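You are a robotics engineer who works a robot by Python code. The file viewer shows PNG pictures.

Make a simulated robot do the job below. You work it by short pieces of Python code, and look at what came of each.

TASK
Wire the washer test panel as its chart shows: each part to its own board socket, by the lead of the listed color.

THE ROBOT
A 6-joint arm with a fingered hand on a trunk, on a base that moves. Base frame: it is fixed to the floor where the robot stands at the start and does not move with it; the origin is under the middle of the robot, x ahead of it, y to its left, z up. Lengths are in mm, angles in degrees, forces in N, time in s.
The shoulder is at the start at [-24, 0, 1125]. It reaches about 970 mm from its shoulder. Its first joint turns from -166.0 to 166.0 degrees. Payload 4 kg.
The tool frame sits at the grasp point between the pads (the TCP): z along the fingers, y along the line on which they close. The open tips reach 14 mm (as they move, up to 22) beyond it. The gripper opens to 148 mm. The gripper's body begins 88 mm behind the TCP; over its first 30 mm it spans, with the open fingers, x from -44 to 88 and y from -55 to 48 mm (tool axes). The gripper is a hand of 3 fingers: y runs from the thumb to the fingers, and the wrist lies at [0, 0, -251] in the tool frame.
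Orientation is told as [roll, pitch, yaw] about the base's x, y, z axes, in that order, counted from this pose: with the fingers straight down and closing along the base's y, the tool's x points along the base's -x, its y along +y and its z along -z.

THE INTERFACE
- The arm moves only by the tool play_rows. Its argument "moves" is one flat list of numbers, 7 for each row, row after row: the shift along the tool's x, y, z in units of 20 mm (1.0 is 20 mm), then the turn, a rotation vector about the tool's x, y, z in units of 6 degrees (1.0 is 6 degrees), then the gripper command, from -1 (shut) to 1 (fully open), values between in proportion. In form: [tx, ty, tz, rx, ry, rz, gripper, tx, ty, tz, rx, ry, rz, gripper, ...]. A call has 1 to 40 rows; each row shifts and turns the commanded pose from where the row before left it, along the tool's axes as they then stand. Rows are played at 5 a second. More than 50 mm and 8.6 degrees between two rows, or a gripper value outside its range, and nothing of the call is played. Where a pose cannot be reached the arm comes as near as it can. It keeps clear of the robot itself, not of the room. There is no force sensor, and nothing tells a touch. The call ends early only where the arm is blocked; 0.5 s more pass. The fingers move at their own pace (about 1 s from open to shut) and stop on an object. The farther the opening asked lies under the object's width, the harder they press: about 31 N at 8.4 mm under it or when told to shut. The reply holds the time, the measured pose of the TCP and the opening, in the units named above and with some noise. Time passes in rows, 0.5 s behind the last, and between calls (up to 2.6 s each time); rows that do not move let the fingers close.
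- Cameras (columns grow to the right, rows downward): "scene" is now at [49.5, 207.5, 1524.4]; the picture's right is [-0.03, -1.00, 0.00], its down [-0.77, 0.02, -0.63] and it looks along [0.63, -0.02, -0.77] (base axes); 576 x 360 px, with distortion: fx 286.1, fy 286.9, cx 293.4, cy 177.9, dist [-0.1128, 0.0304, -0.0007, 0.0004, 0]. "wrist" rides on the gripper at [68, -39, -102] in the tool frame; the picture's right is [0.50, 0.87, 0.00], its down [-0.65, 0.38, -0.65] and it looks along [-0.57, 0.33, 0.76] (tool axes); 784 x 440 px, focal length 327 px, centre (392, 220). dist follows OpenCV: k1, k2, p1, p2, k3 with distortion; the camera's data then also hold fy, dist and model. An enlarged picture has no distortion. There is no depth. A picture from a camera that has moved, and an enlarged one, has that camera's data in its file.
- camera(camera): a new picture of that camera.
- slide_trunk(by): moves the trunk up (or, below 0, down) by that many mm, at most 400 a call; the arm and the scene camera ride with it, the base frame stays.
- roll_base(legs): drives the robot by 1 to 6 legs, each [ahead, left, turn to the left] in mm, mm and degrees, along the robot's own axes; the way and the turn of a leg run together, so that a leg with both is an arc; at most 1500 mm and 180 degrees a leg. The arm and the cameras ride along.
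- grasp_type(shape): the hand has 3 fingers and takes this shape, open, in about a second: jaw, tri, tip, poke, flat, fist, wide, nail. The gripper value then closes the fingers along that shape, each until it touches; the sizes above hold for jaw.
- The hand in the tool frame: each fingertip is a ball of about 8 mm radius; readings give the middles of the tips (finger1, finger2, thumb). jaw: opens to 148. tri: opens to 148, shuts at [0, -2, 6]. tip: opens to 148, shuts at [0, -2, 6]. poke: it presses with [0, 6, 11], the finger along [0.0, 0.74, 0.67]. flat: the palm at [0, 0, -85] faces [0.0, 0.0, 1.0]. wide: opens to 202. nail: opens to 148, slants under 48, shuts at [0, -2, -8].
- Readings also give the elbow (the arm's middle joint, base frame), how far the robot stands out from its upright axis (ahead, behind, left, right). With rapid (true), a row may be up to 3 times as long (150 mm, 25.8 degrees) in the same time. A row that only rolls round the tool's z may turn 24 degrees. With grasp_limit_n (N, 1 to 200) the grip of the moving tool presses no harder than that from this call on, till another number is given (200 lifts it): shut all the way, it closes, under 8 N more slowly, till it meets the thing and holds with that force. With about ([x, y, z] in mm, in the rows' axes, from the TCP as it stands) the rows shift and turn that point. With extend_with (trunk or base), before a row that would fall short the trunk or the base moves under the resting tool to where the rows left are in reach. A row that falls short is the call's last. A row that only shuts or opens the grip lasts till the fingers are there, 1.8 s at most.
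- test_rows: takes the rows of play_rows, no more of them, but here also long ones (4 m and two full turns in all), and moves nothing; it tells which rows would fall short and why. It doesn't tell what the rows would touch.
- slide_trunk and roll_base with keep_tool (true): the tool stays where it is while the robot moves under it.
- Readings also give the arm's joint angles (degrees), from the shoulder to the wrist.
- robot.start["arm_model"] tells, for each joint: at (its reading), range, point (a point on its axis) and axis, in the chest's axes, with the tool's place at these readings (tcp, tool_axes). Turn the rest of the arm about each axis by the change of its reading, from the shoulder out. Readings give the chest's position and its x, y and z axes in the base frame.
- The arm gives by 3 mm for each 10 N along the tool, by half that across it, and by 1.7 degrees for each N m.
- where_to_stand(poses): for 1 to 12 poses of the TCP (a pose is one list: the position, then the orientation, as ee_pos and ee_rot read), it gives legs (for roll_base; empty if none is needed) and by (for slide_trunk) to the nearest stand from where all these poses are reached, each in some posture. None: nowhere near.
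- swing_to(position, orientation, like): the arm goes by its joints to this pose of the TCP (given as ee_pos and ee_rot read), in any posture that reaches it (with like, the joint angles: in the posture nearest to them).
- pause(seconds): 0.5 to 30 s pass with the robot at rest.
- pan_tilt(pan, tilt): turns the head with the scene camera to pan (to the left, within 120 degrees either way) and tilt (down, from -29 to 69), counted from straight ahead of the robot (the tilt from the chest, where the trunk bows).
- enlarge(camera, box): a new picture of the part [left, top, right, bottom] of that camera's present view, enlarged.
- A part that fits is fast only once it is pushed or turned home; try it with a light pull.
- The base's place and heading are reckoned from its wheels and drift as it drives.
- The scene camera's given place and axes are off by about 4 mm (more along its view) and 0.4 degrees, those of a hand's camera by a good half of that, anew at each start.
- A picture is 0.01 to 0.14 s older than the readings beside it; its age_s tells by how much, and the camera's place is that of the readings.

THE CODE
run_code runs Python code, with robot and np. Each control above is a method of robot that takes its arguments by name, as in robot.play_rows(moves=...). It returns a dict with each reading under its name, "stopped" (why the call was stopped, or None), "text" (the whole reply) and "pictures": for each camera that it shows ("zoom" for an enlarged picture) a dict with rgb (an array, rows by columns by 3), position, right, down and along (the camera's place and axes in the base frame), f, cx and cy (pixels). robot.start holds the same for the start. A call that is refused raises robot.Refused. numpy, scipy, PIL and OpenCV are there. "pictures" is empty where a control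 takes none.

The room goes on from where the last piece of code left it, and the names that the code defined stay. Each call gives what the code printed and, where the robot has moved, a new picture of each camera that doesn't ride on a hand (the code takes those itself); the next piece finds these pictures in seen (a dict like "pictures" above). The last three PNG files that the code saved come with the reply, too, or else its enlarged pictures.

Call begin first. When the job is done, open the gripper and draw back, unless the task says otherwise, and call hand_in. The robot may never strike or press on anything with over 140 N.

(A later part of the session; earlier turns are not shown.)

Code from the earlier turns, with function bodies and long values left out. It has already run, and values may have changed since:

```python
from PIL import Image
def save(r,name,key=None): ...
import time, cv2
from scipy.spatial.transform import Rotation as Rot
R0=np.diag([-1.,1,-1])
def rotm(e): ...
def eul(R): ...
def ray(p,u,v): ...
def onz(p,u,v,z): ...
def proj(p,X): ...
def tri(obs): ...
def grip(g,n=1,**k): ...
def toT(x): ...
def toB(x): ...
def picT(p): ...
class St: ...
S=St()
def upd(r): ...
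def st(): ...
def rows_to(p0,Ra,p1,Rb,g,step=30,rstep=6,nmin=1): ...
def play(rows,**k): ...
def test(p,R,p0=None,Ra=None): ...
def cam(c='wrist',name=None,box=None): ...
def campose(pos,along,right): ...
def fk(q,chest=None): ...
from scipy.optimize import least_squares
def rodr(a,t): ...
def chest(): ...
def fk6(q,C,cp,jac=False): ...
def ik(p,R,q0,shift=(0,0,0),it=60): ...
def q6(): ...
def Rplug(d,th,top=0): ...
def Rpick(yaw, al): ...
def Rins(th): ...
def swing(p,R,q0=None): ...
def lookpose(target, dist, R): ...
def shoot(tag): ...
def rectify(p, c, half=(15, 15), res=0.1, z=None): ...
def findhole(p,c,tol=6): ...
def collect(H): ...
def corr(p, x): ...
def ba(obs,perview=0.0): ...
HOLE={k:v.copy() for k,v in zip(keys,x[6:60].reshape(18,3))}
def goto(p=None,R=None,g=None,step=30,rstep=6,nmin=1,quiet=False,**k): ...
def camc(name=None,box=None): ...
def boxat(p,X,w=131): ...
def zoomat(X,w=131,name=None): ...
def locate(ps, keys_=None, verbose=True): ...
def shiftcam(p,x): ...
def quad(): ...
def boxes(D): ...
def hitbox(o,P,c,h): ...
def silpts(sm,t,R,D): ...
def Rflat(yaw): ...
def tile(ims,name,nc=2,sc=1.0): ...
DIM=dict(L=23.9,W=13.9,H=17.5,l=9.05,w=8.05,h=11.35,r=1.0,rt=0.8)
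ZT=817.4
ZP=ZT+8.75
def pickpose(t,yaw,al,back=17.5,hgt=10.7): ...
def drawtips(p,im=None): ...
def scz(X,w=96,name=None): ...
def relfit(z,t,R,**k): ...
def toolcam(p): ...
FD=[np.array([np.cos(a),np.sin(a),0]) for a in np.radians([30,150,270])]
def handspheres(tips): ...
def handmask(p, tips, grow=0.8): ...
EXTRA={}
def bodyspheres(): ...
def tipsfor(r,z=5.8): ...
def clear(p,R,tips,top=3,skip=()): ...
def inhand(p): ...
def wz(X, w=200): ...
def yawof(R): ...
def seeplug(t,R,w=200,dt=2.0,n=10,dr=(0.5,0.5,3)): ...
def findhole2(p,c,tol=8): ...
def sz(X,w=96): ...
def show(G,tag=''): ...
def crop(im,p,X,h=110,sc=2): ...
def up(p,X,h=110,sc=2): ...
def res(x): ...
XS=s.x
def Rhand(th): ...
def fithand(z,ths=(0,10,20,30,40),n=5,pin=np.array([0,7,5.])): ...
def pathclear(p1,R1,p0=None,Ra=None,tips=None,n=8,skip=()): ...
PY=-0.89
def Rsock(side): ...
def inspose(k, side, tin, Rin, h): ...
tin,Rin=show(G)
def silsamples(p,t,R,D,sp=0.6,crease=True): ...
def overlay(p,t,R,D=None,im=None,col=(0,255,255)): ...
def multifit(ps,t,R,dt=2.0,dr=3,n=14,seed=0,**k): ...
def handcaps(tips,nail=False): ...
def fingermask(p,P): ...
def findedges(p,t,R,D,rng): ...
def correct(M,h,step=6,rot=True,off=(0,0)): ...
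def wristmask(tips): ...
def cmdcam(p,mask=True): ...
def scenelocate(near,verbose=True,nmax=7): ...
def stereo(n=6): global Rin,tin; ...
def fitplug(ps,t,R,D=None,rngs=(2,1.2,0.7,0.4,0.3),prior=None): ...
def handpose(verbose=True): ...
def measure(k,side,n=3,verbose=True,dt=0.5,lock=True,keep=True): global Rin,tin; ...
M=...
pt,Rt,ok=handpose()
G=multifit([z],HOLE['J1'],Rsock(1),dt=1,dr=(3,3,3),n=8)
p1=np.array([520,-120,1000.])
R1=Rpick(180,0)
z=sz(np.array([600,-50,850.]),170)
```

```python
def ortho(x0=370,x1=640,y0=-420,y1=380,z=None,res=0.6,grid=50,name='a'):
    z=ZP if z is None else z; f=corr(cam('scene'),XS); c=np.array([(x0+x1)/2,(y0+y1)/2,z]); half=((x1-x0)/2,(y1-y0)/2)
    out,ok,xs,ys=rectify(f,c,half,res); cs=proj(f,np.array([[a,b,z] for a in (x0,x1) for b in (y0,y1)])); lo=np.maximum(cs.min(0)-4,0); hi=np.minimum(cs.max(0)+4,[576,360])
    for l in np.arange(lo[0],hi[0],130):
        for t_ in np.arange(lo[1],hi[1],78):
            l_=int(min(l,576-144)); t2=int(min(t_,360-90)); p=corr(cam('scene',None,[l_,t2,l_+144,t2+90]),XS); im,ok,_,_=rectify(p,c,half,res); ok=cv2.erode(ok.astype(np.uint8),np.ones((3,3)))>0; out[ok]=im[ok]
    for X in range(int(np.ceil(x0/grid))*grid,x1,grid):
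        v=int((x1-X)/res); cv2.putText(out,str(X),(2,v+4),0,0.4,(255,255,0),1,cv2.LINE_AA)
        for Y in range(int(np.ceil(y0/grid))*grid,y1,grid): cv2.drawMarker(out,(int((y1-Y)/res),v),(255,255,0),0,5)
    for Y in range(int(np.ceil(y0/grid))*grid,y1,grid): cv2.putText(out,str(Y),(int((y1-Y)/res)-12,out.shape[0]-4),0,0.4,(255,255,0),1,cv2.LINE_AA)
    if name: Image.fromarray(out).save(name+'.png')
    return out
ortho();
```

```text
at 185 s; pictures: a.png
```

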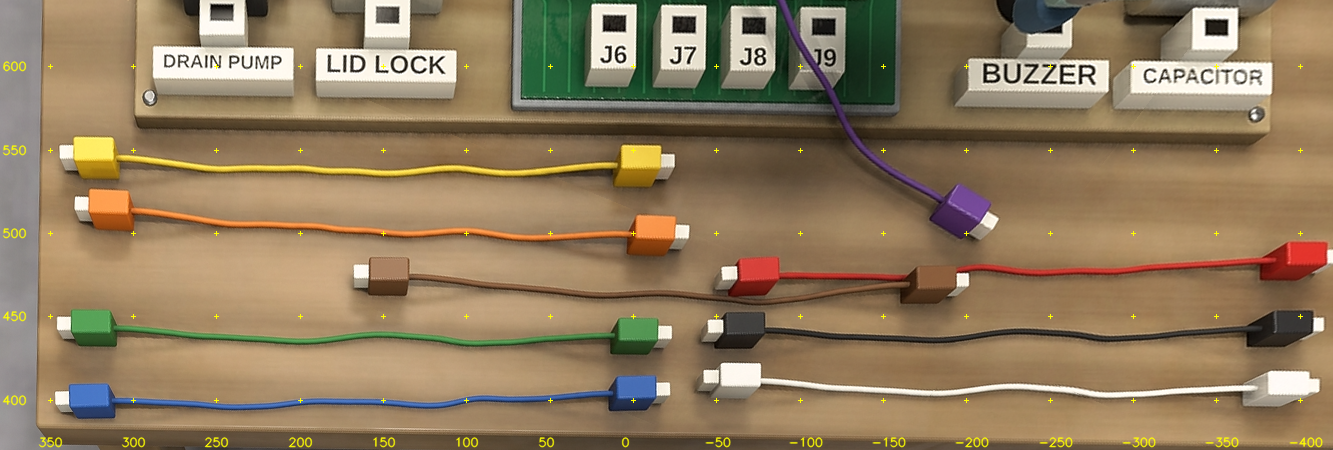

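```python
PLUGS={'yL':(545,335,90),'yR':(541,-16,-90),'oL':(514,326,88),'oR':(499,-25,-90),'bnL':(474,159,88),'bnR':(470,-192,-86),'gL':(444,337,89),'gR':(439,-15,-90),'bL':(400,338,90),'bR':(405,-13,-89),
       'rL':(474,-62,90),'rR':(485,-410,-86),'kL':(442,-53,90),'kR':(445,-403,-88),'wL':(413,-51,89),'wR':(408,-400,-88)}
SEATED={'J1'}
def setextra(skip=()):
    EXTRA.clear()
    for k,(x_,y_,yaw) in PLUGS.items():
        if k in skip: continue
        c=np.array([[a,b,0] for a in (-24,0) for b in (-7,7)]+[[9,0,0]])@Rflat(yaw).T+[x_,y_,0]; EXTRA[k]=((c[:,0].min(),c[:,0].max()),(c[:,1].min(),c[:,1].max()),(ZT,ZT+17.5),k)
    for k in SEATED:
        c=HOLE[k]; EXTRA['P'+k]=((c[0]-7,c[0]+7),(c[1]-9,c[1]+9),(851,878),'P'+k)
def scenefit(x_,y_,yaw,n=12,roll=0):
    t=np.array([x_,y_,ZP if roll==0 else ZT+7]); s=up(sz(t),t-Rflat(yaw)[:,0]*8,73,3); s['mask']=None; R=Rflat(yaw)@Rot.from_euler('x',roll,degrees=True).as_matrix()
    F=multifit([s],t,R,dt=np.array([1.5,1.5,0]),dr=(1,1,4),n=n,prior=(t,R,np.diag([0,0,10.]),np.diag([.02,.02,0])))
    print('scenefit',F['t'],Rot.from_matrix(F['R']).as_euler('xyz',degrees=True),F['inl'],F['tot']); F['im']=overlay(s,F['t'],F['R']); return F
def bestik(p,R):
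    o=[ik(p,R,[0,25,100,j4,60,j6]) for j4 in (-50,0,50) for j6 in (-100,0,100)]; o=[a for a in o if a[1]<1 and a[0][4]>0]
    return min(o,key=lambda a:abs(a[0][3])+abs(a[0][5])*0.5)[0] if o else None
def pickopts(t,yaw,als=(45,50,55,58),dys=(0,-6,6)):
    for al in als:
        for dy in dys:
            pp,Rp=pickpose(t,yaw+dy,al,hgt=11.5,back=BACK); q=bestik(pp,Rp)
            print(al,dy,clear(pp,Rp,tipsfor(21),3,('table',)),None if q is None else np.round(q))
BACK=18.5
setextra(); F=scenefit(507,-208,-120); pickopts(F['t'],yawof(F['R'])); tile([F['im']],'a',1)
pp,Rp=pickpose(F['t'],-120,58,hgt=11.5); sp=np.vstack([handspheres(tipsfor(21)),bodyspheres()]); X=sp[:,:3]@Rp.T+pp; hh=X[:,2]-sp[:,3]-ZT
print([(int(z_),round(hh[(sp[:,2]<z_)].min(),1)) for z_ in (10,-5,-30,-60,-95)])
```

```text
scenefit [ 506.89 -206.19  826.15] [   0.97   -0.76 -122.25] 132.4 201
45 0 [(-9.1, 'labelsR', -23), (-4.0, 'panel', -10), (11.1, 'bnR', -2)] [  5.  32.  91. -40.  74. -41.]
45 -6 [(-9.5, 'labelsR', -23), (-4.6, 'panel', -10), (15.5, 'bnR', 0)] [  6.  34.  87. -36.  78. -40.]
45 6 [(-3.5, 'labelsR', -23), (-2.8, 'panel', -10), (6.6, 'bnR', -6)] [  4.  30.  96. -43.  70. -42.]
50 0 [(-9.5, 'labelsR', -23), (-5.3, 'panel', -10), (10.7, 'board', -41)] [  3.  34.  90. -42.  78. -39.]
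50 -6 [(-11.5, 'labelsR', -36), (-6.1, 'panel', -10), (14.9, 'J9', -112)] [  4.  36.  85. -39.  83. -38.]
50 6 [(-4.4, 'panel', -14), (-3.0, 'labelsR', -19), (5.6, 'board', -36)] [  2.  32.  94. -46.  74. -40.]
55 0 [(-9.0, 'labelsR', -23), (-6.7, 'panel', -14), (6.8, 'board', -45)] [  2.  37.  88. -45.  83. -37.]
55 -6 [(-10.6, 'labelsR', -36), (-7.3, 'panel', -10), (6.3, 'J9', -112)] [  3.  39.  83. -42.  87. -37.]
55 6 [(-6.3, 'panel', -14), (-3.0, 'labelsR', -19), (2.1, 'board', -41)] [  1.  34.  93. -49.  78. -37.]
58 0 [(-8.8, 'labelsR', -23), (-7.9, 'panel', -14), (1.9, 'J9', -112)] [  1.  38.  87. -47.  85. -36.]
58 -6 [(-10.2, 'labelsR', -36), (-7.9, 'panel', -14), (1.1, 'J9', -112)] [  2.  41.  81. -43.  89. -36.]
58 6 [(-7.2, 'panel', -14), (-2.9, 'labelsR', -19), (-0.3, 'board', -41)] [ -0.  36.  92. -50.  81. -36.]
[(10, np.float64(-2.1)), (-5, np.float64(-1.1)), (-30, np.float64(8.4)), (-60, np.float64(25.8)), (-95, np.float64(35.1))]
at 185 s; pictures: a.png
```

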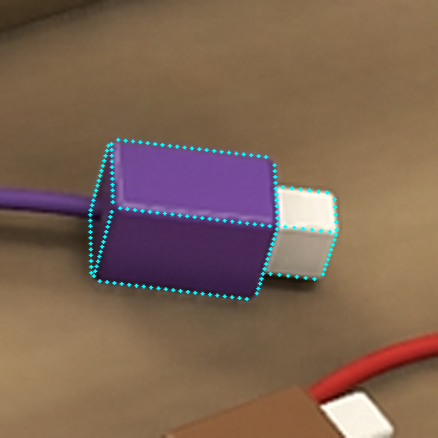

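```python
pickopts(F['t'],yawof(F['R']),(20,30,35),(0,8)); pickopts(F['t'],yawof(F['R']),(45,50),(14,20))
```

```text
20 0 [(-2.1, 'labelsR', -19), (1.1, 'panel', -6), (10.1, 'bnR', -6)] [ 15.  22.  99. -20.  56. -60.]
20 8 [(-0.1, 'labelsR', -23), (2.3, 'panel', -6), (3.8, 'bnR', -6)] [ 14.  21. 102. -22.  52. -66.]
30 0 [(-6.2, 'labelsR', -23), (-1.0, 'panel', -6), (10.8, 'bnR', -2)] [ 10.  25.  96. -29.  63. -51.]
30 8 [(-2.6, 'labelsR', -23), (0.5, 'panel', -6), (4.4, 'bnR', -6)] [  9.  23. 100. -32.  58. -54.]
35 0 [(-7.8, 'labelsR', -23), (-2.0, 'panel', -6), (11.0, 'bnR', -2)] [  8.  27.  95. -33.  66. -47.]
35 8 [(-2.5, 'labelsR', -23), (-0.3, 'panel', -6), (4.7, 'bnR', -6)] [  7.  25.  99. -37.  61. -50.]
45 14 [(-0.8, 'panel', -14), (0.1, 'bnR', -6), (4.3, 'labelsR', -19)] [  3.  27. 102. -48.  65. -43.]
45 20 [(-4.7, 'bnR', -6), (1.5, 'panel', -14), (5.4, 'board', -36)] [  2.  24. 106. -52.  61. -44.]
50 14 [(-2.4, 'panel', -14), (0.1, 'bnR', -6), (0.8, 'board', -36)] [  1.  29. 101. -51.  69. -40.]
50 20 [(-4.7, 'bnR', -6), (-0.2, 'panel', -19), (2.0, 'board', -36)] [  0.  27. 106. -56.  65. -40.]
at 185 s; pictures: none, as the robot has not moved
```

```python
def vertpose(t,yaw,sd,fi,hc=12.5):
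    # finger fi on the plug's side sd (+1 left of the tongue, -1 right); the others take the far corners
    f=Rflat(yaw)[:,0]; a=yaw+90*sd; ang=[30,150,270][fi]
    R=Rflat(a-(180-ang))@R0; c=np.array([t[0],t[1],ZT+hc+7.3])-12*f-4.2*Rflat(a)[:,0]
    assert np.allclose(R@FD[fi],Rflat(a)[:,0],atol=1e-6); return c,R
def vertopts(t,yaw,t2=None,yaw2=None):
    for sd in (1,-1):
        for fi in range(3):
            p,R=vertpose(t,yaw,sd,fi); q=bestik(p,R); print(sd,fi,clear(p,R,tipsfor(23.5),2,('table',)),None if q is None else np.round(q), '' if t2 is None else clear(*vertpose(t2,yaw2,sd,fi),tipsfor(23.5),2,('table',)))
vertopts(F['t'],yawof(F['R']),[517,-175],-90)
for xy,yaw in (((517,-175),-90),((515,-165),-88),((520,-150),-85)):
    print(xy,yaw); pickopts(np.array([*xy,ZP]),yaw,(50,54),(0,))
```

```text
1 0 [(-1.1, 'bnR', 0), (11.3, 'labelsR', -14)] [ 25.  18. 104.   7.  47.  64.] [(5.2, 'panel', -2), (7.7, 'bnR', -6)]
1 1 [(-0.6, 'bnR', 0), (11.3, 'labelsR', -14)] [ 25.  18. 104.   7.  48. -56.] [(5.2, 'panel', -2), (10.3, 'board', -6)]
1 2 [(-1.1, 'bnR', 0), (14.6, 'labelsR', -18)] None [(7.7, 'bnR', -6), (8.7, 'panel', 0)]
-1 0 [(0.1, 'bnR', -6), (4.4, 'labelsR', -10)] [  25.   19.  102.    6.   48. -116.] [(0.1, 'bnR', -2), (12.7, 'panel', -2)]
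-1 1 [(0.1, 'bnR', -6), (7.8, 'labelsR', -11)] [ 25.  19. 102.   6.  48. 124.] [(0.1, 'bnR', -2), (12.7, 'panel', -2)]
-1 2 [(4.1, 'bnR', -3), (4.4, 'labelsR', -10)] [ 25.  19. 102.   6.  48.   4.] [(4.4, 'bnR', -3), (12.7, 'panel', -2)]
(517, -175) -90
50 0 [(-1.5, 'panel', -14), (3.0, 'board', -36), (4.6, 'J9', -36)] [ -4.  23. 113. -63.  60. -38.]
54 0 [(-2.5, 'panel', -19), (0.7, 'board', -36), (4.6, 'J9', -36)] [ -6.  25. 112. -66.  63. -35.]
(515, -165) -88
50 0 [(1.4, 'panel', -19), (5.8, 'board', -36), (8.4, 'rL', -45)] [ -6.  23. 114. -65.  59. -37.]
54 0 [(0.3, 'panel', -23), (3.9, 'board', -36), (4.9, 'rL', -45)] [ -7.  24. 114. -67.  63. -34.]
(520, -150) -85
50 0 [(-0.9, 'panel', -14), (-0.6, 'rL', -36), (4.6, 'board', -36)] [ -8.  22. 115. -66.  59. -37.]
54 0 [(-3.4, 'rL', -36), (-1.7, 'panel', -19), (2.6, 'board', -36)] [ -9.  24. 115. -69.  62. -34.]
at 185 s; pictures: none, as the robot has not moved
```

```python
def seeplug(t,R,w=180,dt=2.0,n=8,dr=(0.5,0.5,3)):
    z=wz(t-R[:,0]*8,w); F=multifit([z],t,R,dt=dt,dr=dr,n=n,prior=(t,R,np.diag([0,0,0.01]),np.diag([.05,.05,0])))
    print('plug',F['t'],'d',F['t']-t,'rpy',Rot.from_matrix(F['R']).as_euler('xyz',degrees=True),F['inl'],F['tot'])
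    F['im']=overlay(z,F['t'],F['R']); return F
def vshift(t,yaw,sd,fi,way,R0_=None,gopen=-0.58):
    p,R=vertpose(t,yaw,sd,fi); print(pathclear(p+[0,0,70],R))
    goto(p+[0,0,70],R,g=gopen,step=30,rstep=7); goto(p+[0,0,22],R,step=12)
    F=seeplug(np.array([t[0],t[1],ZP]),Rflat(yaw) if R0_ is None else R0_); yaw=yawof(F['R'])
    if F['inl']<0.45*F['tot'] or np.linalg.norm(F['t']-[t[0],t[1],ZP])>7: tile([F['im']],'a',1); raise RuntimeError('bad fit')
    dz=np.array([0,0,np.clip(F['t'][2]-ZP,-2,2)]); p,R=vertpose(F['t'],yaw,sd,fi); goto(p+dz,R,step=5); goto(g=-1,grasp_limit_n=8); print('held',S.w,S.tips.ravel())
    im=wz(F['t']-F['R'][:,0]*8,200)['rgb']; bias=np.r_[F['t'][:2]-np.array(t[:2]),0]
    goto(p+dz+[0,0,way[0][3]],R,step=5)
    for x_,y_,yw,h in way:
        p,R=vertpose(np.array([x_,y_,0])+bias,yw,sd,fi); goto(p+dz+[0,0,h],R,step=10,rstep=6)
    goto(p+dz+[0,0,-0.5],R,step=4); goto(g=gopen); goto(S.cp+[0,0,25],step=8)
    F2=seeplug(np.array([x_,y_,ZP])+bias,Rflat(yw)); tile([F['im'],im,F2['im']],'a',3,0.55); goto(S.cp+[0,0,50]); return F2
F=vshift(F['t'],yawof(F['R']),-1,2,[(513,-160,-88,8)])
```

```text
((52.0, 'labelsR', 6), 'minj5', 58, 'err', 0, 'qend', array([25., 14., 98.,  6., 58.,  4.]))
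plug [ 506.39 -207.19  824.8 ] d [-0.49 -1.   -1.35] rpy [  -0.25   -0.   -121.41] 131.1 153
held 17.6 [  9.3   7.4   3.5 -12.7   9.6   4.9  -1.1 -16.6   6.2]
dev [2.19 1.54 1.15] [-0.29 -0.31  0.  ]
plug [ 515.54 -161.33  826.32] d [ 3.03 -0.33  0.17] rpy [  0.17   0.09 -95.03] 23.0 36
at 198 s; pictures: scene, a.png
```

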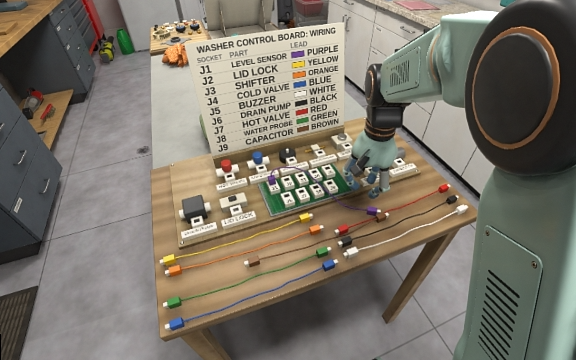

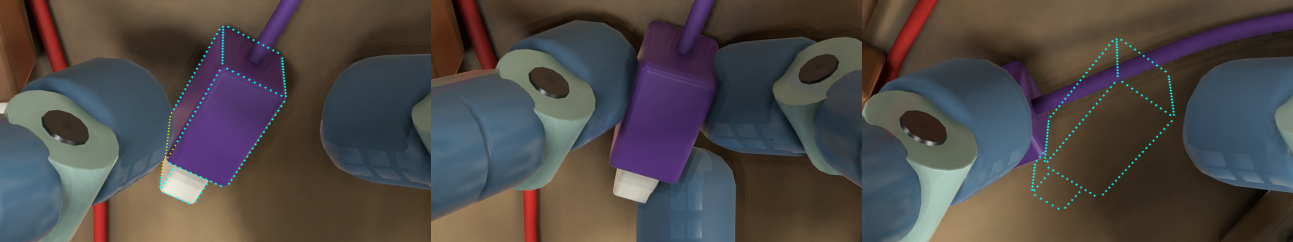

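```python
goto([520,-230,990],Rpick(180,0)); ortho(400,720,-330,100,res=0.5);
```

```text
at 199 s; pictures: scene, a.png
```

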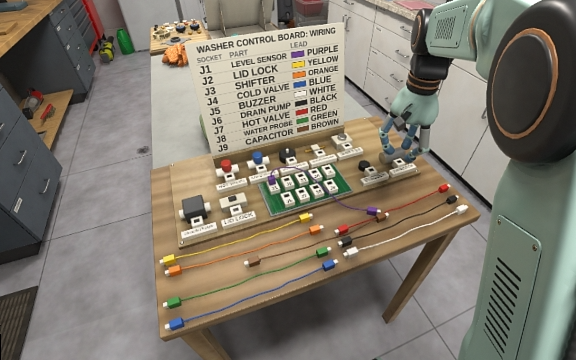

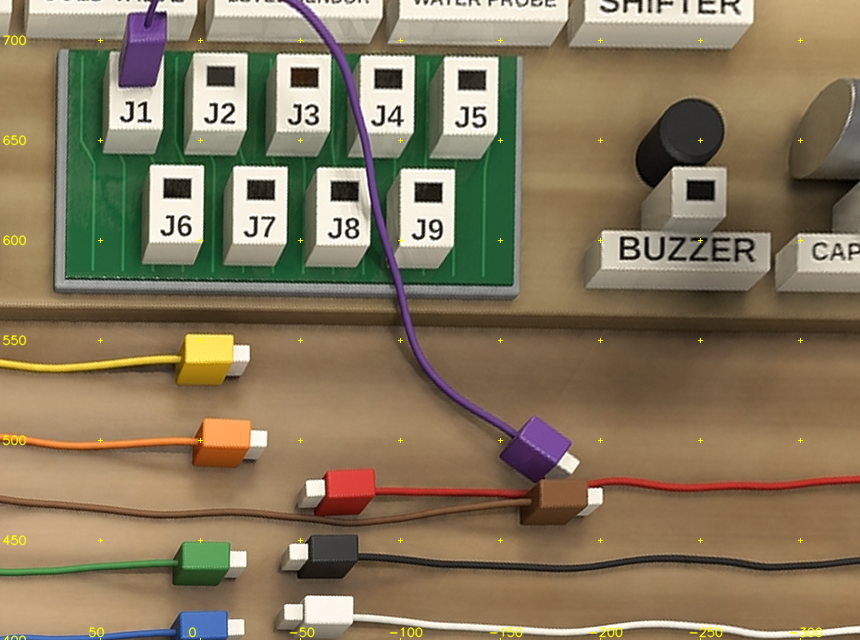

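```python
F=scenefit(491,-178,-128); pickopts(F['t'],yawof(F['R']),(45,50,54),(0,5)); tile([F['im']],'a',1)
```

```text
scenefit [ 487.88 -177.15  826.15] [   1.56   -0.7  -126.41] 113.6 186
45 0 [(6.6, 'panel', -27), (6.9, 'bnR', 7), (7.2, 'board', -36)] [  2.  31.  93. -37.  77. -37.]
45 5 [(7.1, 'bnR', 7), (7.5, 'panel', -27), (8.6, 'board', -36)] [  1.  29.  97. -39.  74. -38.]
50 0 [(3.7, 'panel', -27), (3.8, 'board', -36), (8.4, 'bnR', 7)] [  1.  33.  91. -39.  81. -35.]
50 5 [(4.0, 'panel', -36), (5.4, 'board', -36), (7.0, 'rL', -36)] [ -0.  32.  95. -42.  78. -35.]
54 0 [(0.9, 'panel', -36), (1.2, 'board', -36), (7.1, 'rL', -36)] [  0.  35.  90. -41.  84. -34.]
54 5 [(1.0, 'panel', -36), (3.1, 'board', -36), (4.8, 'rL', -41)] [ -1.  34.  94. -44.  81. -34.]
at 199 s; pictures: a.png
```

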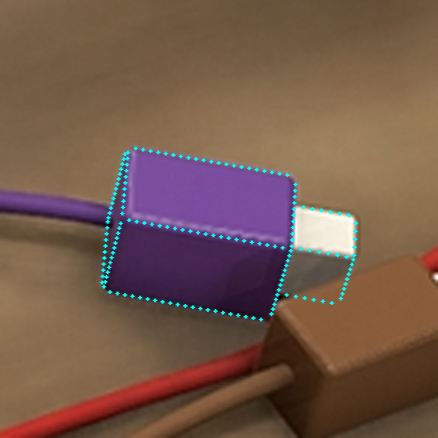

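```python
BACK=19.5
def approach(t,yaw,al,dy=0,first=None,R0_=None):
    t=np.array([t[0],t[1],ZP]); pp,Rp=pickpose(t,yaw+dy,al,hgt=14,back=BACK); p1=pp-Rp[:,2]*25+[0,0,55]
    c=pathclear(p1,Rp,tips=tipsfor(21)); print(c)
    if c[0][0]<8 or c[2]<10 or c[4]>1: raise RuntimeError('path')
    goto(p1,Rp,g=-0.64,step=30,rstep=7); goto(pp-Rp[:,2]*22+[0,0,3],Rp,step=12)
    F1=seeplug(t,Rflat(yaw) if R0_ is None else R0_,dt=2.5,n=10)
    if F1['inl']<0.45*F1['tot'] or F1['inl']<50 or np.linalg.norm(F1['t']-t)>9: tile([F1['im']],'a',1); raise RuntimeError('bad fit')
    return F1
def grab(F1,al,dy=0,hfin=7.5,lim=12,lift=32):
    global tin,Rin
    def pose(F,h):
        pp,Rp=pickpose(F['t'],yawof(F['R'])+dy,al,hgt=h,back=BACK); pp[2]+=np.clip(F['t'][2]-ZP,-3,3); return pp,Rp
    pp,Rp=pose(F1,14.5); goto(pp-Rp[:,2]*7,Rp,step=8); F2=seeplug(F1['t'],F1['R'],dt=1,n=6)
    if F2['inl']<0.45*F2['tot'] or F2['inl']<45 or np.linalg.norm(F2['t']-F1['t'])>5: tile([F1['im'],F2['im']],'a',2,0.7); raise RuntimeError('bad fit 2')
    goto(*pose(F2,14),step=4); goto(*pose(F2,hfin),step=3,quiet=True); im=overlay(wz(F2['t']-F2['R'][:,0]*8,180),F2['t']+[0,0,-3],F2['R'])
    goto(g=-1,grasp_limit_n=lim,quiet=True); print('closed',S.w,S.tips.ravel())
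    goto(S.cp+[0,0,lift],step=6); print('lifted',S.w,S.tips.ravel())
    z=wz(S.cp+S.cR@[0,2,10],140); G=fithand(z,(90-al-16,90-al-8,90-al),n=4,pin=np.array([0,6.5,5.])); tin,Rin=show(G)
    tile([F2['im'],im,overlay(z,G['t'],G['R'])],'a',3,0.6); return G
F1=approach(F['t'],yawof(F['R']),52,2); G=grab(F1,52,2)
```

```text
((55.0, 'J9', -36), 'minj5', 74, 'err', 0, 'qend', array([ -2.,  28.,  88., -40.,  90., -39.]))
dev [ 2.44  0.56 -0.69] [-0.28 -0.05  0.11]
plug [ 485.22 -180.17  826.02] d [-2.66 -3.02 -0.13] rpy [  -0.28   -0.08 -126.04] 118.0 163
plug [ 485.66 -180.26  826.86] d [ 0.43 -0.09  0.84] rpy [  -0.16    0.01 -125.76] 125.6 167
closed 10.8 [ 13.    5.3   6.  -11.6   5.1   5.7  -0.7 -11.8   6.6]
lifted 9.2 [11.9  2.8  4.9 -9.5  1.6  4.6  0.4 -5.4  1.5]
 inhand t [ 0.61  2.82 22.88] axis [-0.02 -0.45  0.89] theta 26.5 thin [-1.    0.02 -0.01] 50.1 66
at 208 s; pictures: scene, a.png
```

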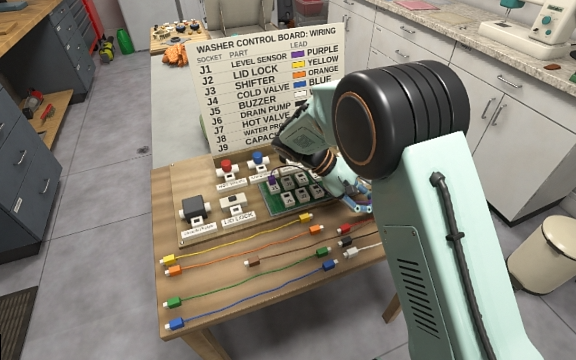

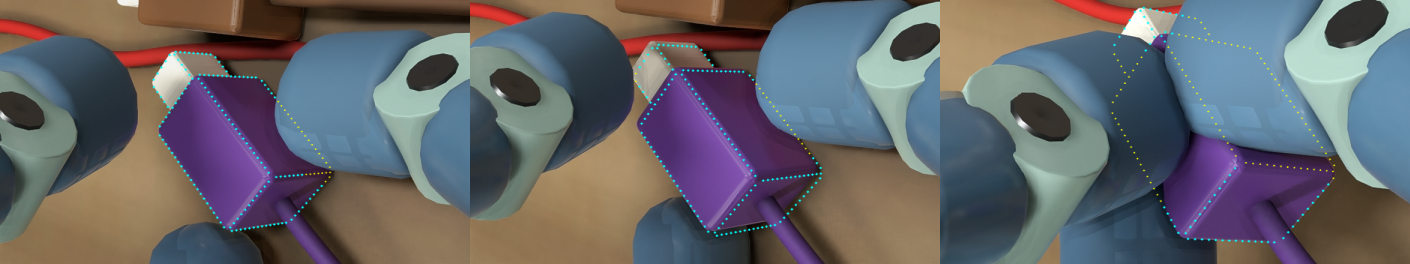

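```python
goto(g=-1,grasp_limit_n=9)
p2,R2=inspose('level',-1,tin,Rin,35); print(clear(*inspose('level',-1,tin,Rin,-9),S.tips,5))
p1=np.array([590,-150,950.]); R1=Rpick(255,10)
print(pathclear(p1,R1)); print(pathclear(p2,R2,p1,R1))
goto(p1,R1,step=15,rstep=5); goto(p2,R2,step=15,rstep=5); upd(robot.pause(seconds=0.5)); print(S.w,S.tips.ravel())
tile(stereo()+[sz(S.cp,200)['rgb']],'a',3,0.8)
```

```text
[(-5.3, 'level', 6), (1.9, 'level', 5), (11.8, 'labels', 6), (24.1, 'water', -37), (24.2, 'panel', 5)]
((31.4, 'bnR', 6), 'minj5', 69, 'err', 0, 'qend', array([ 12.,  19.,  81.,  -8.,  69., -84.]))
((35.7, 'level', 5), 'minj5', 70, 'err', 0, 'qend', array([  15.,   50.,   34.,   28.,   92., -104.]))
9.1 [11.5  4.   5.1 -9.3  4.4  4.2 -0.1 -4.7  1.6]
locate ['hot', 'level', 'water', 'lid'] [-1.27 -0.43  0.39 -0.12  0.02 -0.04] 0.066
scene ['J3', 'J4', 'water', 'J2', 'J5', 'cold', 'J8'] [ 0.14 -0.2   0.64  0.01  0.04  0.02] 0.036
  in [ 1.19  3.84 22.85] axis [ -3.36 -41.92  90.73] thin [-99.93   2.92  -2.32] 49.6 61 [0.11 0.16 0.14]
  in [ 0.94  4.08 23.33] axis [ -2.75 -42.3   90.57] thin [-99.96   2.16  -2.  ] 74.2 121 [0.03 0.02 0.03]
at 215 s; pictures: scene, a.png
```

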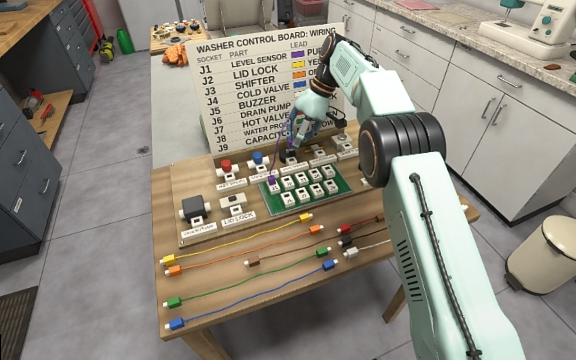

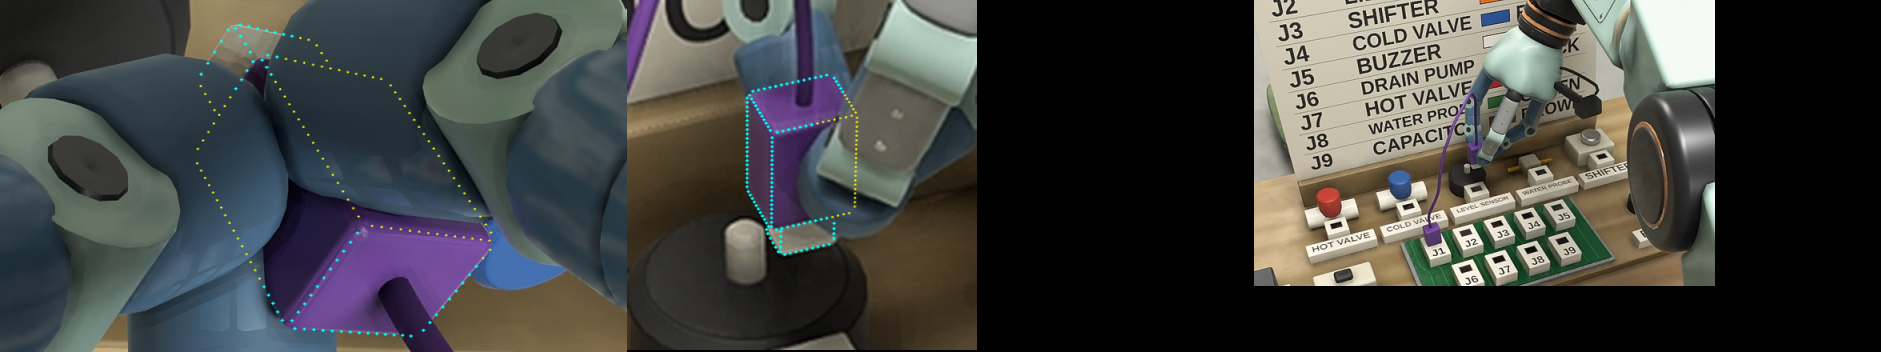

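```python
def brief(M,tag=''): print(tag,'tip',M['e'],'rot',M['ea'],'bias',M['pt']-S.cp,'slip',M['slip'],'q',M['G']['inl'],M['G']['tot'],'n',M['n'])
_loc=locate
def measure(k,side,n=3,dt=0.5,lock=True,keep=True,tag=''):
    global tin,Rin
    z=wz(S.cp+S.cR@(tin-Rin[:,0]*9),140); t0=S.cp+S.cR@tin; los=t0-z['position']; los/=np.linalg.norm(los)
    G=multifit([z],t0,S.cR@Rin,dt=dt,dr=(1,1,1),n=n,prior=(t0,S.cR@Rin,np.outer(los,los)*(10 if lock else 0.3),np.eye(3)*(0.1 if lock else 0.003)))
    t1=S.cR.T@(G['t']-S.cp); R1=S.cR.T@G['R']; sl=t1-tin
    if keep: tin,Rin=t1,R1
    pt,Rt,ok=handpose(False)
    tip=pt+Rt@(t1+R1[:,0]*DIM['l']); e=tip-HOLE[k]; ea=Rot.from_matrix(Rt@R1@Rsock(side).T).as_rotvec(degrees=True)
    M=dict(e=e,ea=ea,im=overlay(z,G['t'],G['R']),pt=pt,Rt=Rt,G=G,z=z,ok=ok,slip=sl,n=S.nloc,t1=t1,R1=R1); brief(M,tag); return M
def locate(ps,keys_=None,verbose=True):
    ob=[]
    for k,c in HOLE.items():
        if k in SEATED: continue
        for p in ps:
            if np.linalg.norm(c-p['position'])>330: continue
            b=findhole(p,c,4)
            if b is not None: ob.append((k,p,proj(p,b[0]))); break
    S.nloc=[o[0] for o in ob]
    if not ob: return None
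    def res(x):
        out=[]
        for k,p,uv in ob:
            q=shiftcam(p,x); out+=list((proj(q,HOLE[k])-uv)/p['f']*np.linalg.norm(HOLE[k]-p['position'])/0.07)
        return np.r_[out,x[:3]/0.7,x[3:]/0.08]
    s=least_squares(res,np.zeros(6),loss='soft_l1')
    if verbose: print('locate',S.nloc,s.x,round(float(np.std(s.fun[:-6])*0.07),3))
    return s.x
def align(k,side):
    M=measure(k,side); correct(M,8); M=measure(k,side); correct(M,2.5); M=measure(k,side)
    if np.abs(M['e'][:2]).max()>0.45: correct(M,2.5,rot=False,off=0.35*M['e'][:2]); M=measure(k,side)
    return M
def push(k,side,M,steps=(5.5,4,4,3,2,2),maxdev=7.0):
    b0=M['pt'][2]-S.cp[2]; ims=[]; last=M['e'][2]
    for i,dz in enumerate(steps):
        goto(S.cp+[0,0,-dz],step=1.5,quiet=True); M=measure(k,side,keep=False,lock=False,n=5,dt=0.8,tag='push'); ims.append(M['im']); dev=M['pt'][2]-S.cp[2]-b0
        if i==1 and M['e'][2]>-1.8: print('not entering'); break
        if dev>maxdev or (M['e'][2]<-8.3 and last-M['e'][2]<0.4 and dev>4): break
        last=M['e'][2]
    M['dev']=dev; M['ims']=ims; return M
M=align('level',-1); im0=M['im']; M=push('level',-1,M); print(M['dev'],S.tips.ravel())
tile([im0,M['im'],up(sz(HOLE['level']),HOLE['level']+[0,0,10],110,2)['rgb']],'a',3,0.65)
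```

```text
tip [ 0.84  0.38 35.79] rot [ 1.18 -0.72 -0.3 ] bias [ 0.87 -1.04  0.69] slip [-0.02 -0.02 -0.  ] q 46.9 63 n ['hot', 'level', 'water', 'lid']
 tip [ 0.06 -0.61  6.98] rot [ 0.19 -0.07  0.26] bias [ 0.9  -1.69 -0.35] slip [-0.02  0.02 -0.02] q 51.9 62 n ['J2', 'water', 'lid']
 tip [0.57 0.72 3.43] rot [ 0.42 -0.11  0.19] bias [ 1.49 -1.22  0.41] slip [ 0.01  0.18 -0.06] q 50.1 62 n ['J2', 'water', 'lid']
 tip [-0.67 -0.13  1.9 ] rot [ 0.45 -0.07  0.13] bias [ 0.63 -1.61 -0.2 ] slip [0.01 0.   0.  ] q 50.6 63 n ['J2', 'water', 'lid']
push tip [ 0.66  0.23 -1.51] rot [ 1.73 -2.32  1.25] bias [ 1.   -1.72  1.31] slip [-0.57  0.5  -0.42] q 43.4 61 n ['J2', 'water', 'lid']
push tip [ 0.92  1.73 -2.63] rot [ 6.39 -3.91  3.55] bias [ 1.   -2.12  3.01] slip [-0.53  1.98 -0.93] q 35.2 53 n ['J2', 'water', 'lid']
push tip [ 0.02  1.   -4.74] rot [ 7.9  -0.56  0.07] bias [ 0.59 -3.45  4.38] slip [-0.5   2.59 -1.24] q 33.5 42 n ['J2', 'water', 'lid']
push tip [ -1.6   -1.37 -12.22] rot [1.97 3.31 0.08] bias [ 0.62 -2.67  2.86] slip [ 0.36 -0.66  0.45] q 10.5 17 n ['J2', 'water', 'lid']
push tip [ -0.88  -2.58 -13.18] rot [-0.5   3.7   1.25] bias [ 0.7  -2.88  3.92] slip [-0.38 -1.19  0.21] q 7.5 19 n ['J2', 'water', 'lid']
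push tip [ -0.85  -2.43 -13.52] rot [-1.04  4.81  2.11] bias [ 0.81 -2.58  5.57] slip [-0.44 -1.24  0.18] q 8.1 20 n ['J2', 'water', 'lid']
5.764199764440036 [10.7  3.2  5.  -9.3  4.1  3.5 -0.6 -4.7  2.4]
at 224 s; pictures: scene, a.png
```

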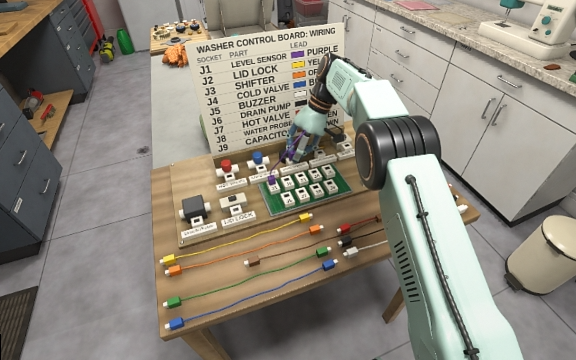

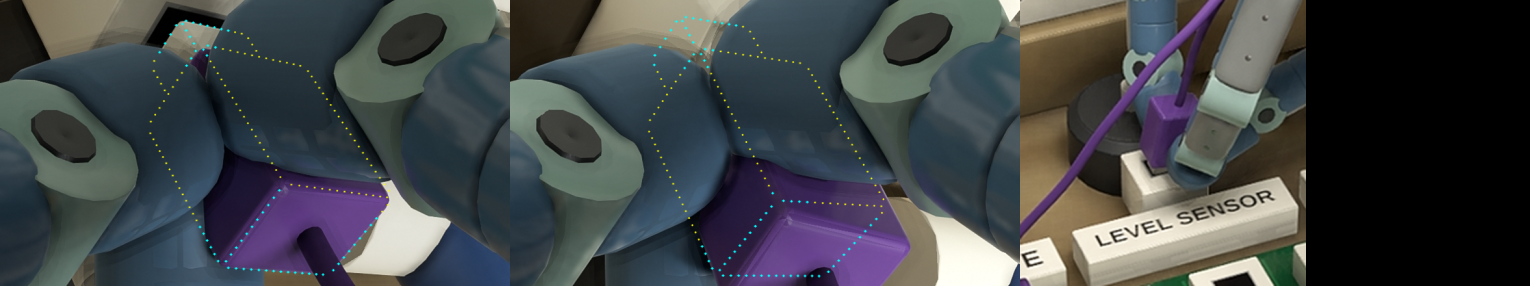

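```python
goto(S.cp+[0,0,4],step=1.5,quiet=True)
def bothfit(t,R,n=20,dt=2,dr=(5,5,4),sw=0.5):
    pt,Rt,ok=handpose(False)
    z=wz(t-(pt-S.cp)-R[:,0]*9,170); z['cp']=pt; z['cR']=Rt; z=cmdcam(z)
    x2=scenelocate(t,False); s=sz(t); s=up(shiftcam(s,x2) if x2 is not None else s,t-R[:,0]*8,73,3); sp=handspheres(S.tips); sp[:,:3]=sp[:,:3]@Rt.T+pt; s['mask']=sp; s['wt']=sw
    G=multifit([z,s],t,R,dt=dt,dr=dr,n=n); G['ims']=[overlay(z,G['t'],G['R']),overlay(s,G['t'],G['R'])]; G['raw']=[z,s]; G['pt']=pt; G['Rt']=Rt; return G
G=bothfit(HOLE['level']+[0,0,5],Rsock(-1),n=30)
print(G['t']-HOLE['level'],Rot.from_matrix(G['R']@Rsock(-1).T).as_rotvec(degrees=True),G['inl'],G['tot'],S.tips.ravel())
tile(G['ims'],'a',2)
```

```text
[ 0.51 -0.98  3.57] [11.57 -3.04 -2.37] 60.6 107 [ 10.7   3.2   5.  -10.2   3.7   5.3  -0.1  -5.7   2.3]
at 224 s; pictures: scene, a.png
```

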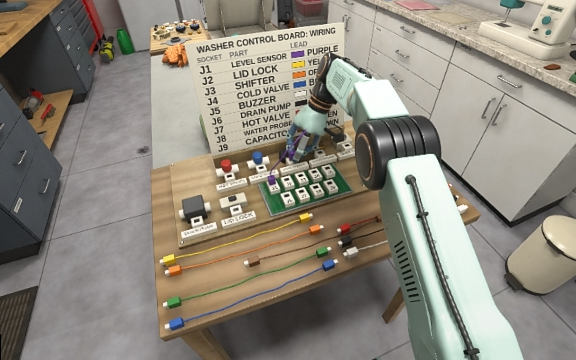

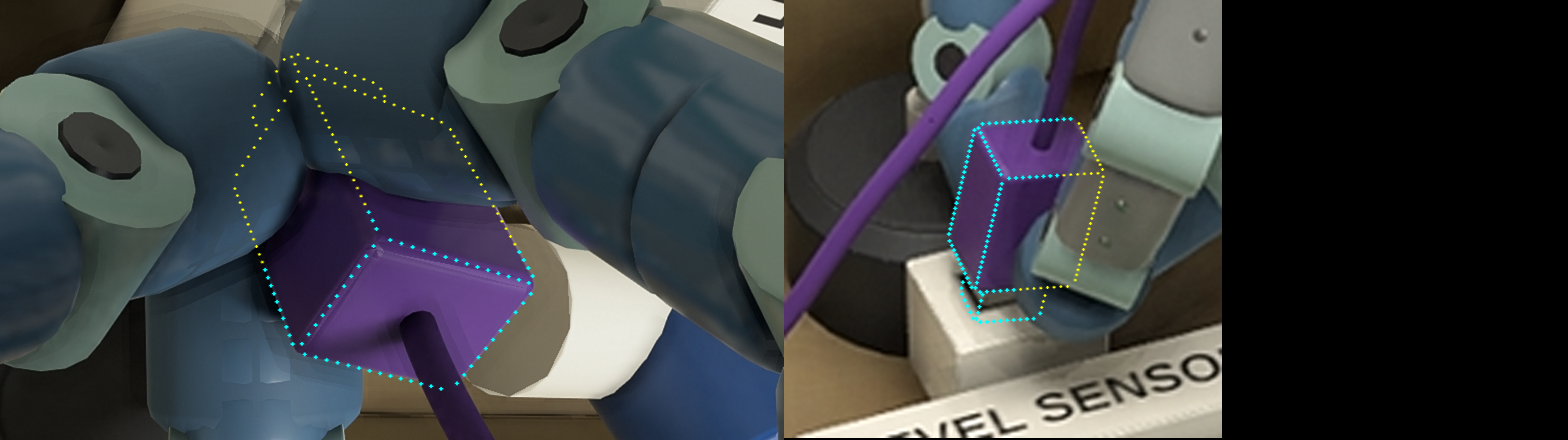

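```python
def rotabout(P,rv,shift=(0,0,0),**k):
    Rr=Rot.from_rotvec(rv,degrees=True).as_matrix(); n=int(np.ceil(np.linalg.norm(rv)/4))
    p0=S.cp.copy(); Ra=S.cR.copy(); rows=[]; pp,RR=p0,Ra
    for s in np.linspace(0,1,n+1)[1:]:
        Rs=Rot.from_rotvec(np.array(rv)*s,degrees=True).as_matrix(); p=P+Rs@(p0-P)+np.array(shift)*s; rows+=rows_to(pp,RR,p,Rs@Ra,S.g,30,6); pp,RR=p,Rs@Ra
    r=play(rows,**k)
    if r.get('stopped') or 'out of reach' in r['text']: S.cp=S.p.copy(); S.cR=S.R.copy(); raise RuntimeError('stopped')
    S.cp,S.cR=pp,RR
bias=G['pt']-S.cp; print(bias)
rotabout(HOLE['level']-bias+[0,0,-2],[-10,2,0])
G=bothfit(HOLE['level']+[0,0,3.5],Rsock(-1),n=10,dt=1)
def seat(G,k,side=None):
    o=[Rot.from_matrix(G['R']@Rsock(s).T).as_rotvec(degrees=True) for s in (1,-1)]
    print(k,'seat',G['t']-HOLE[k],min(o,key=np.linalg.norm),G['inl'],G['tot'])
seat(G,'level')
goto(g=-0.6); G=bothfit(G['t'],G['R'],n=10,dt=1); seat(G,'level'); tile(G['ims'],'a',2,0.8)
```

```text
[ 0.84 -2.49  1.84]
level seat [ 0.87 -0.23  3.8 ] [ 4.05 -2.24 -2.28] 55.2 99
level seat [ 0.34 -0.1   3.8 ] [ 4.52 -0.58 -0.85] 107.8 182
at 227 s; pictures: scene, a.png
```

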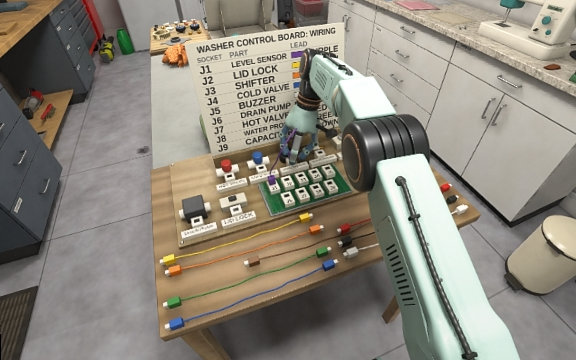

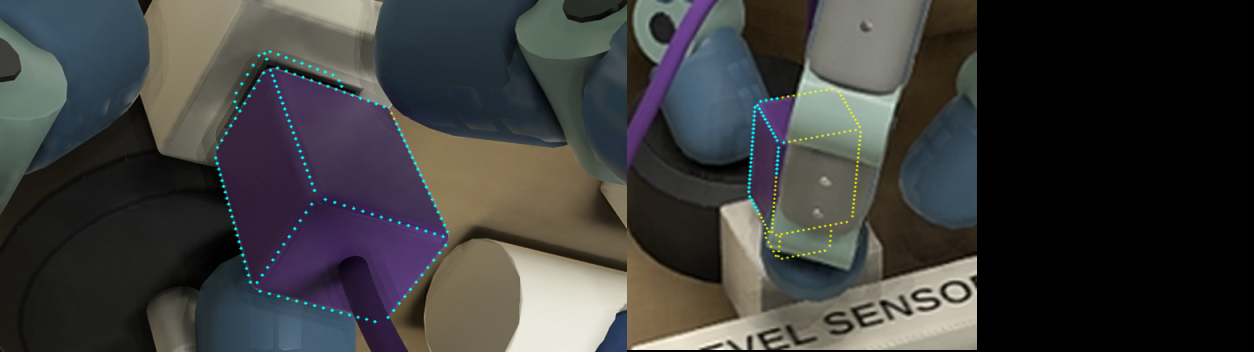

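```python
def regrip(k,side,G,yaw=None,lim=25,hcap=17.5):
    global tin,Rin
    bias=G['pt']-S.cp; yaw=(90 if side>0 else 270)+PY if yaw is None else yaw; R=Rpick(yaw,0)
    c=G['t']-G['R'][:,0]*hcap; p=c+[0,0,7.3]+R[:,1]*0.65-bias; print(clear(p+bias,R,tipsfor(23),3))
    goto(p+[0,0,3],R,step=5,rstep=4); pt,Rt,ok=handpose(False); b2=pt-S.cp; goto(p+bias-b2,R,step=3)
    goto(g=-1,grasp_limit_n=lim,quiet=True); print('regrip',S.w,S.tips.ravel())
    G=bothfit(G['t'],G['R'],n=8,dt=1,dr=(3,3,2)); seat(G,k); tin=G['Rt'].T@(G['t']-G['pt']); Rin=G['Rt'].T@G['R']; print('bias',G['pt']-S.cp); return G
G=regrip('level',-1,G); ims=G['ims']; b0=(G['pt']-S.cp)[2]
for dz in (4,3,2,2):
    goto(S.cp+[0,0,-dz],step=1.5,quiet=True); G=bothfit(G['t']-[0,0,min(1.5,max(0,G['t'][2]-851.45))],G['R'],n=8,dt=0.8,dr=(2,2,2)); seat(G,'level'); dev=(G['pt']-S.cp)[2]-b0; print('dev',dev,G['Rt'].T@(G['t']-G['pt'])-tin)
    if dev>6.5 or (G['t'][2]-851.45<0.4 and dev>4): break
tile(ims+G['ims'],'a',2,0.7)
```

```text
[(0.5, 'level', 7), (13.0, 'level', 7), (17.5, 'labels', 7)]
regrip 12.7 [ 11.9   6.1   6.4 -14.    6.8   5.8  -0.8 -13.7   5.9]
level seat [0.28 0.45 4.72] [-1.13 -2.86 -0.17] 54.6 90
bias [ 0.48 -0.81  0.91]
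level seat [0.4  0.25 4.57] [-2.49 -2.65  0.27] 50.5 76
dev 3.0947738667728117 [ 0.2   0.   -0.75]
level seat [0.55 0.24 4.27] [-2.7  -2.69  0.12] 51.0 77
dev 5.490715870055965 [ 0.2   0.13 -1.06]
level seat [ 1.37 -0.84  1.73] [-6.43 -5.14 -1.27] 43.3 54
dev 4.933313341521739 [-0.57 -0.59 -1.07]
level seat [ 1.23 -0.97  0.74] [-6.59 -5.47 -0.94] 45.1 56
dev 5.662589004092752 [-0.53 -0.66 -1.34]
at 233 s; pictures: scene, a.png
```

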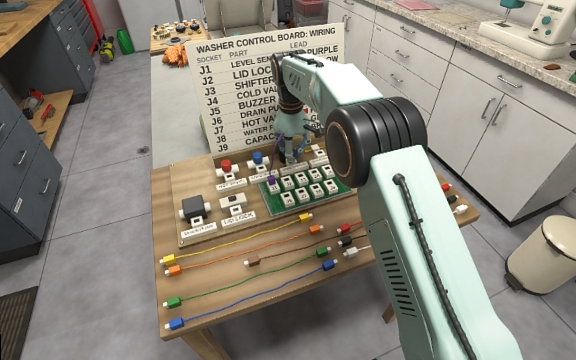

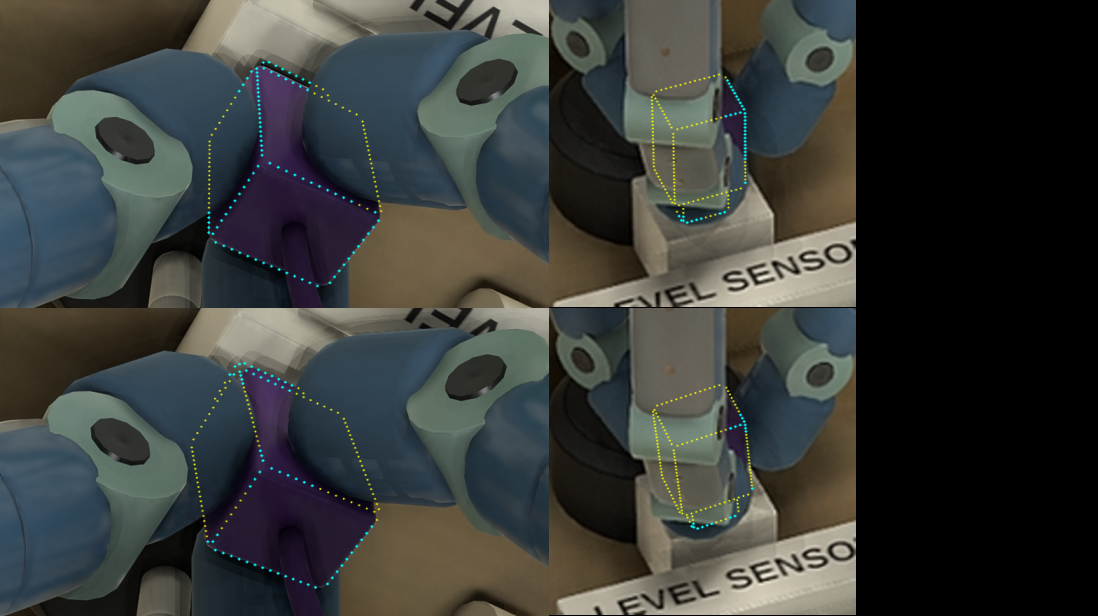

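```python
goto(S.cp+[0,0,-2],step=1.5,quiet=True); pt,_,_=handpose(False); print('pushed',pt,pt-S.cp); 
goto(S.cp+[0,0,7],step=1.5,quiet=True); pt,_,_=handpose(False); print('relaxed',pt,pt-S.cp)
goto(S.cp+[0,0,2.5],step=1.5,quiet=True); pt,_,_=handpose(False); print('pulled',pt,pt-S.cp)
goto(S.cp+[0,0,-2],step=1.5,quiet=True); goto(g=-0.6); goto(S.cp+[0,0,22],step=5)
G=bothfit(HOLE['level'],Rsock(-1),n=14,dt=1,dr=(3,3,2)); seat(G,'level'); tile([G['raw'][0]['rgb'],G['ims'][1]],'a',2)
```

```text
pushed [726.09 -45.04 874.32] [ 0.84 -1.68  8.25]
relaxed [726.16 -45.06 874.92] [ 0.9  -1.69  1.86]
pulled [726.2  -44.82 875.27] [ 0.94 -1.45 -0.29]
level seat [0.1  0.19 0.52] [-1.37 -1.12  0.82] 133.9 206
at 238 s; pictures: scene, a.png
```

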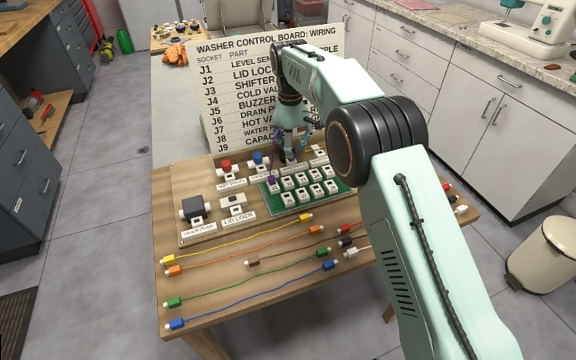

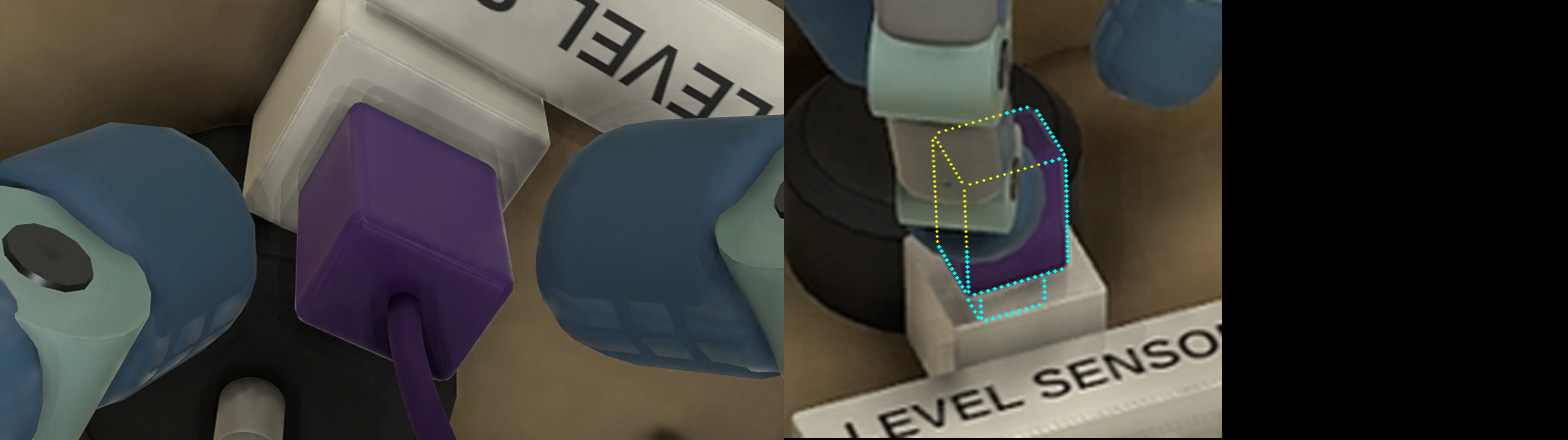

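```python
SEATED.add('level')
goto(S.cp+[-10,-10,60],step=10); goto([560,-200,1010],Rpick(240,0))
def seatcheck(keys,show_=True):
    ims=[]
    for k in keys:
        x2=scenelocate(HOLE[k],False); s=sz(HOLE[k]); s=up(shiftcam(s,x2) if x2 is not None else s,HOLE[k]+[0,0,8],55,4); s['mask']=None
        D=dict(DIM); D['l']=1.0
        G=multifit([s],HOLE[k]+[0,0,0.3],Rsock(1),dt=np.array([.2,.2,1.5]),dr=(2,2,1),n=8,D=D,prior=(HOLE[k],Rsock(1),np.diag([10,10,0.]),np.eye(3)*0.003)); seat(G,k); ims.append(s['rgb'])
    return ims
tile(seatcheck(['J1','level'])+[sz(np.array([650,0,860.]),180)['rgb']],'a',3,0.8)
```

```text
J1 seat [0.01 0.04 1.15] [-5.06 -4.38 -1.44] 70.3 136
level seat [0.01 0.03 0.78] [-2.05 -2.54  1.04] 59.3 131
at 242 s; pictures: scene, a.png
```

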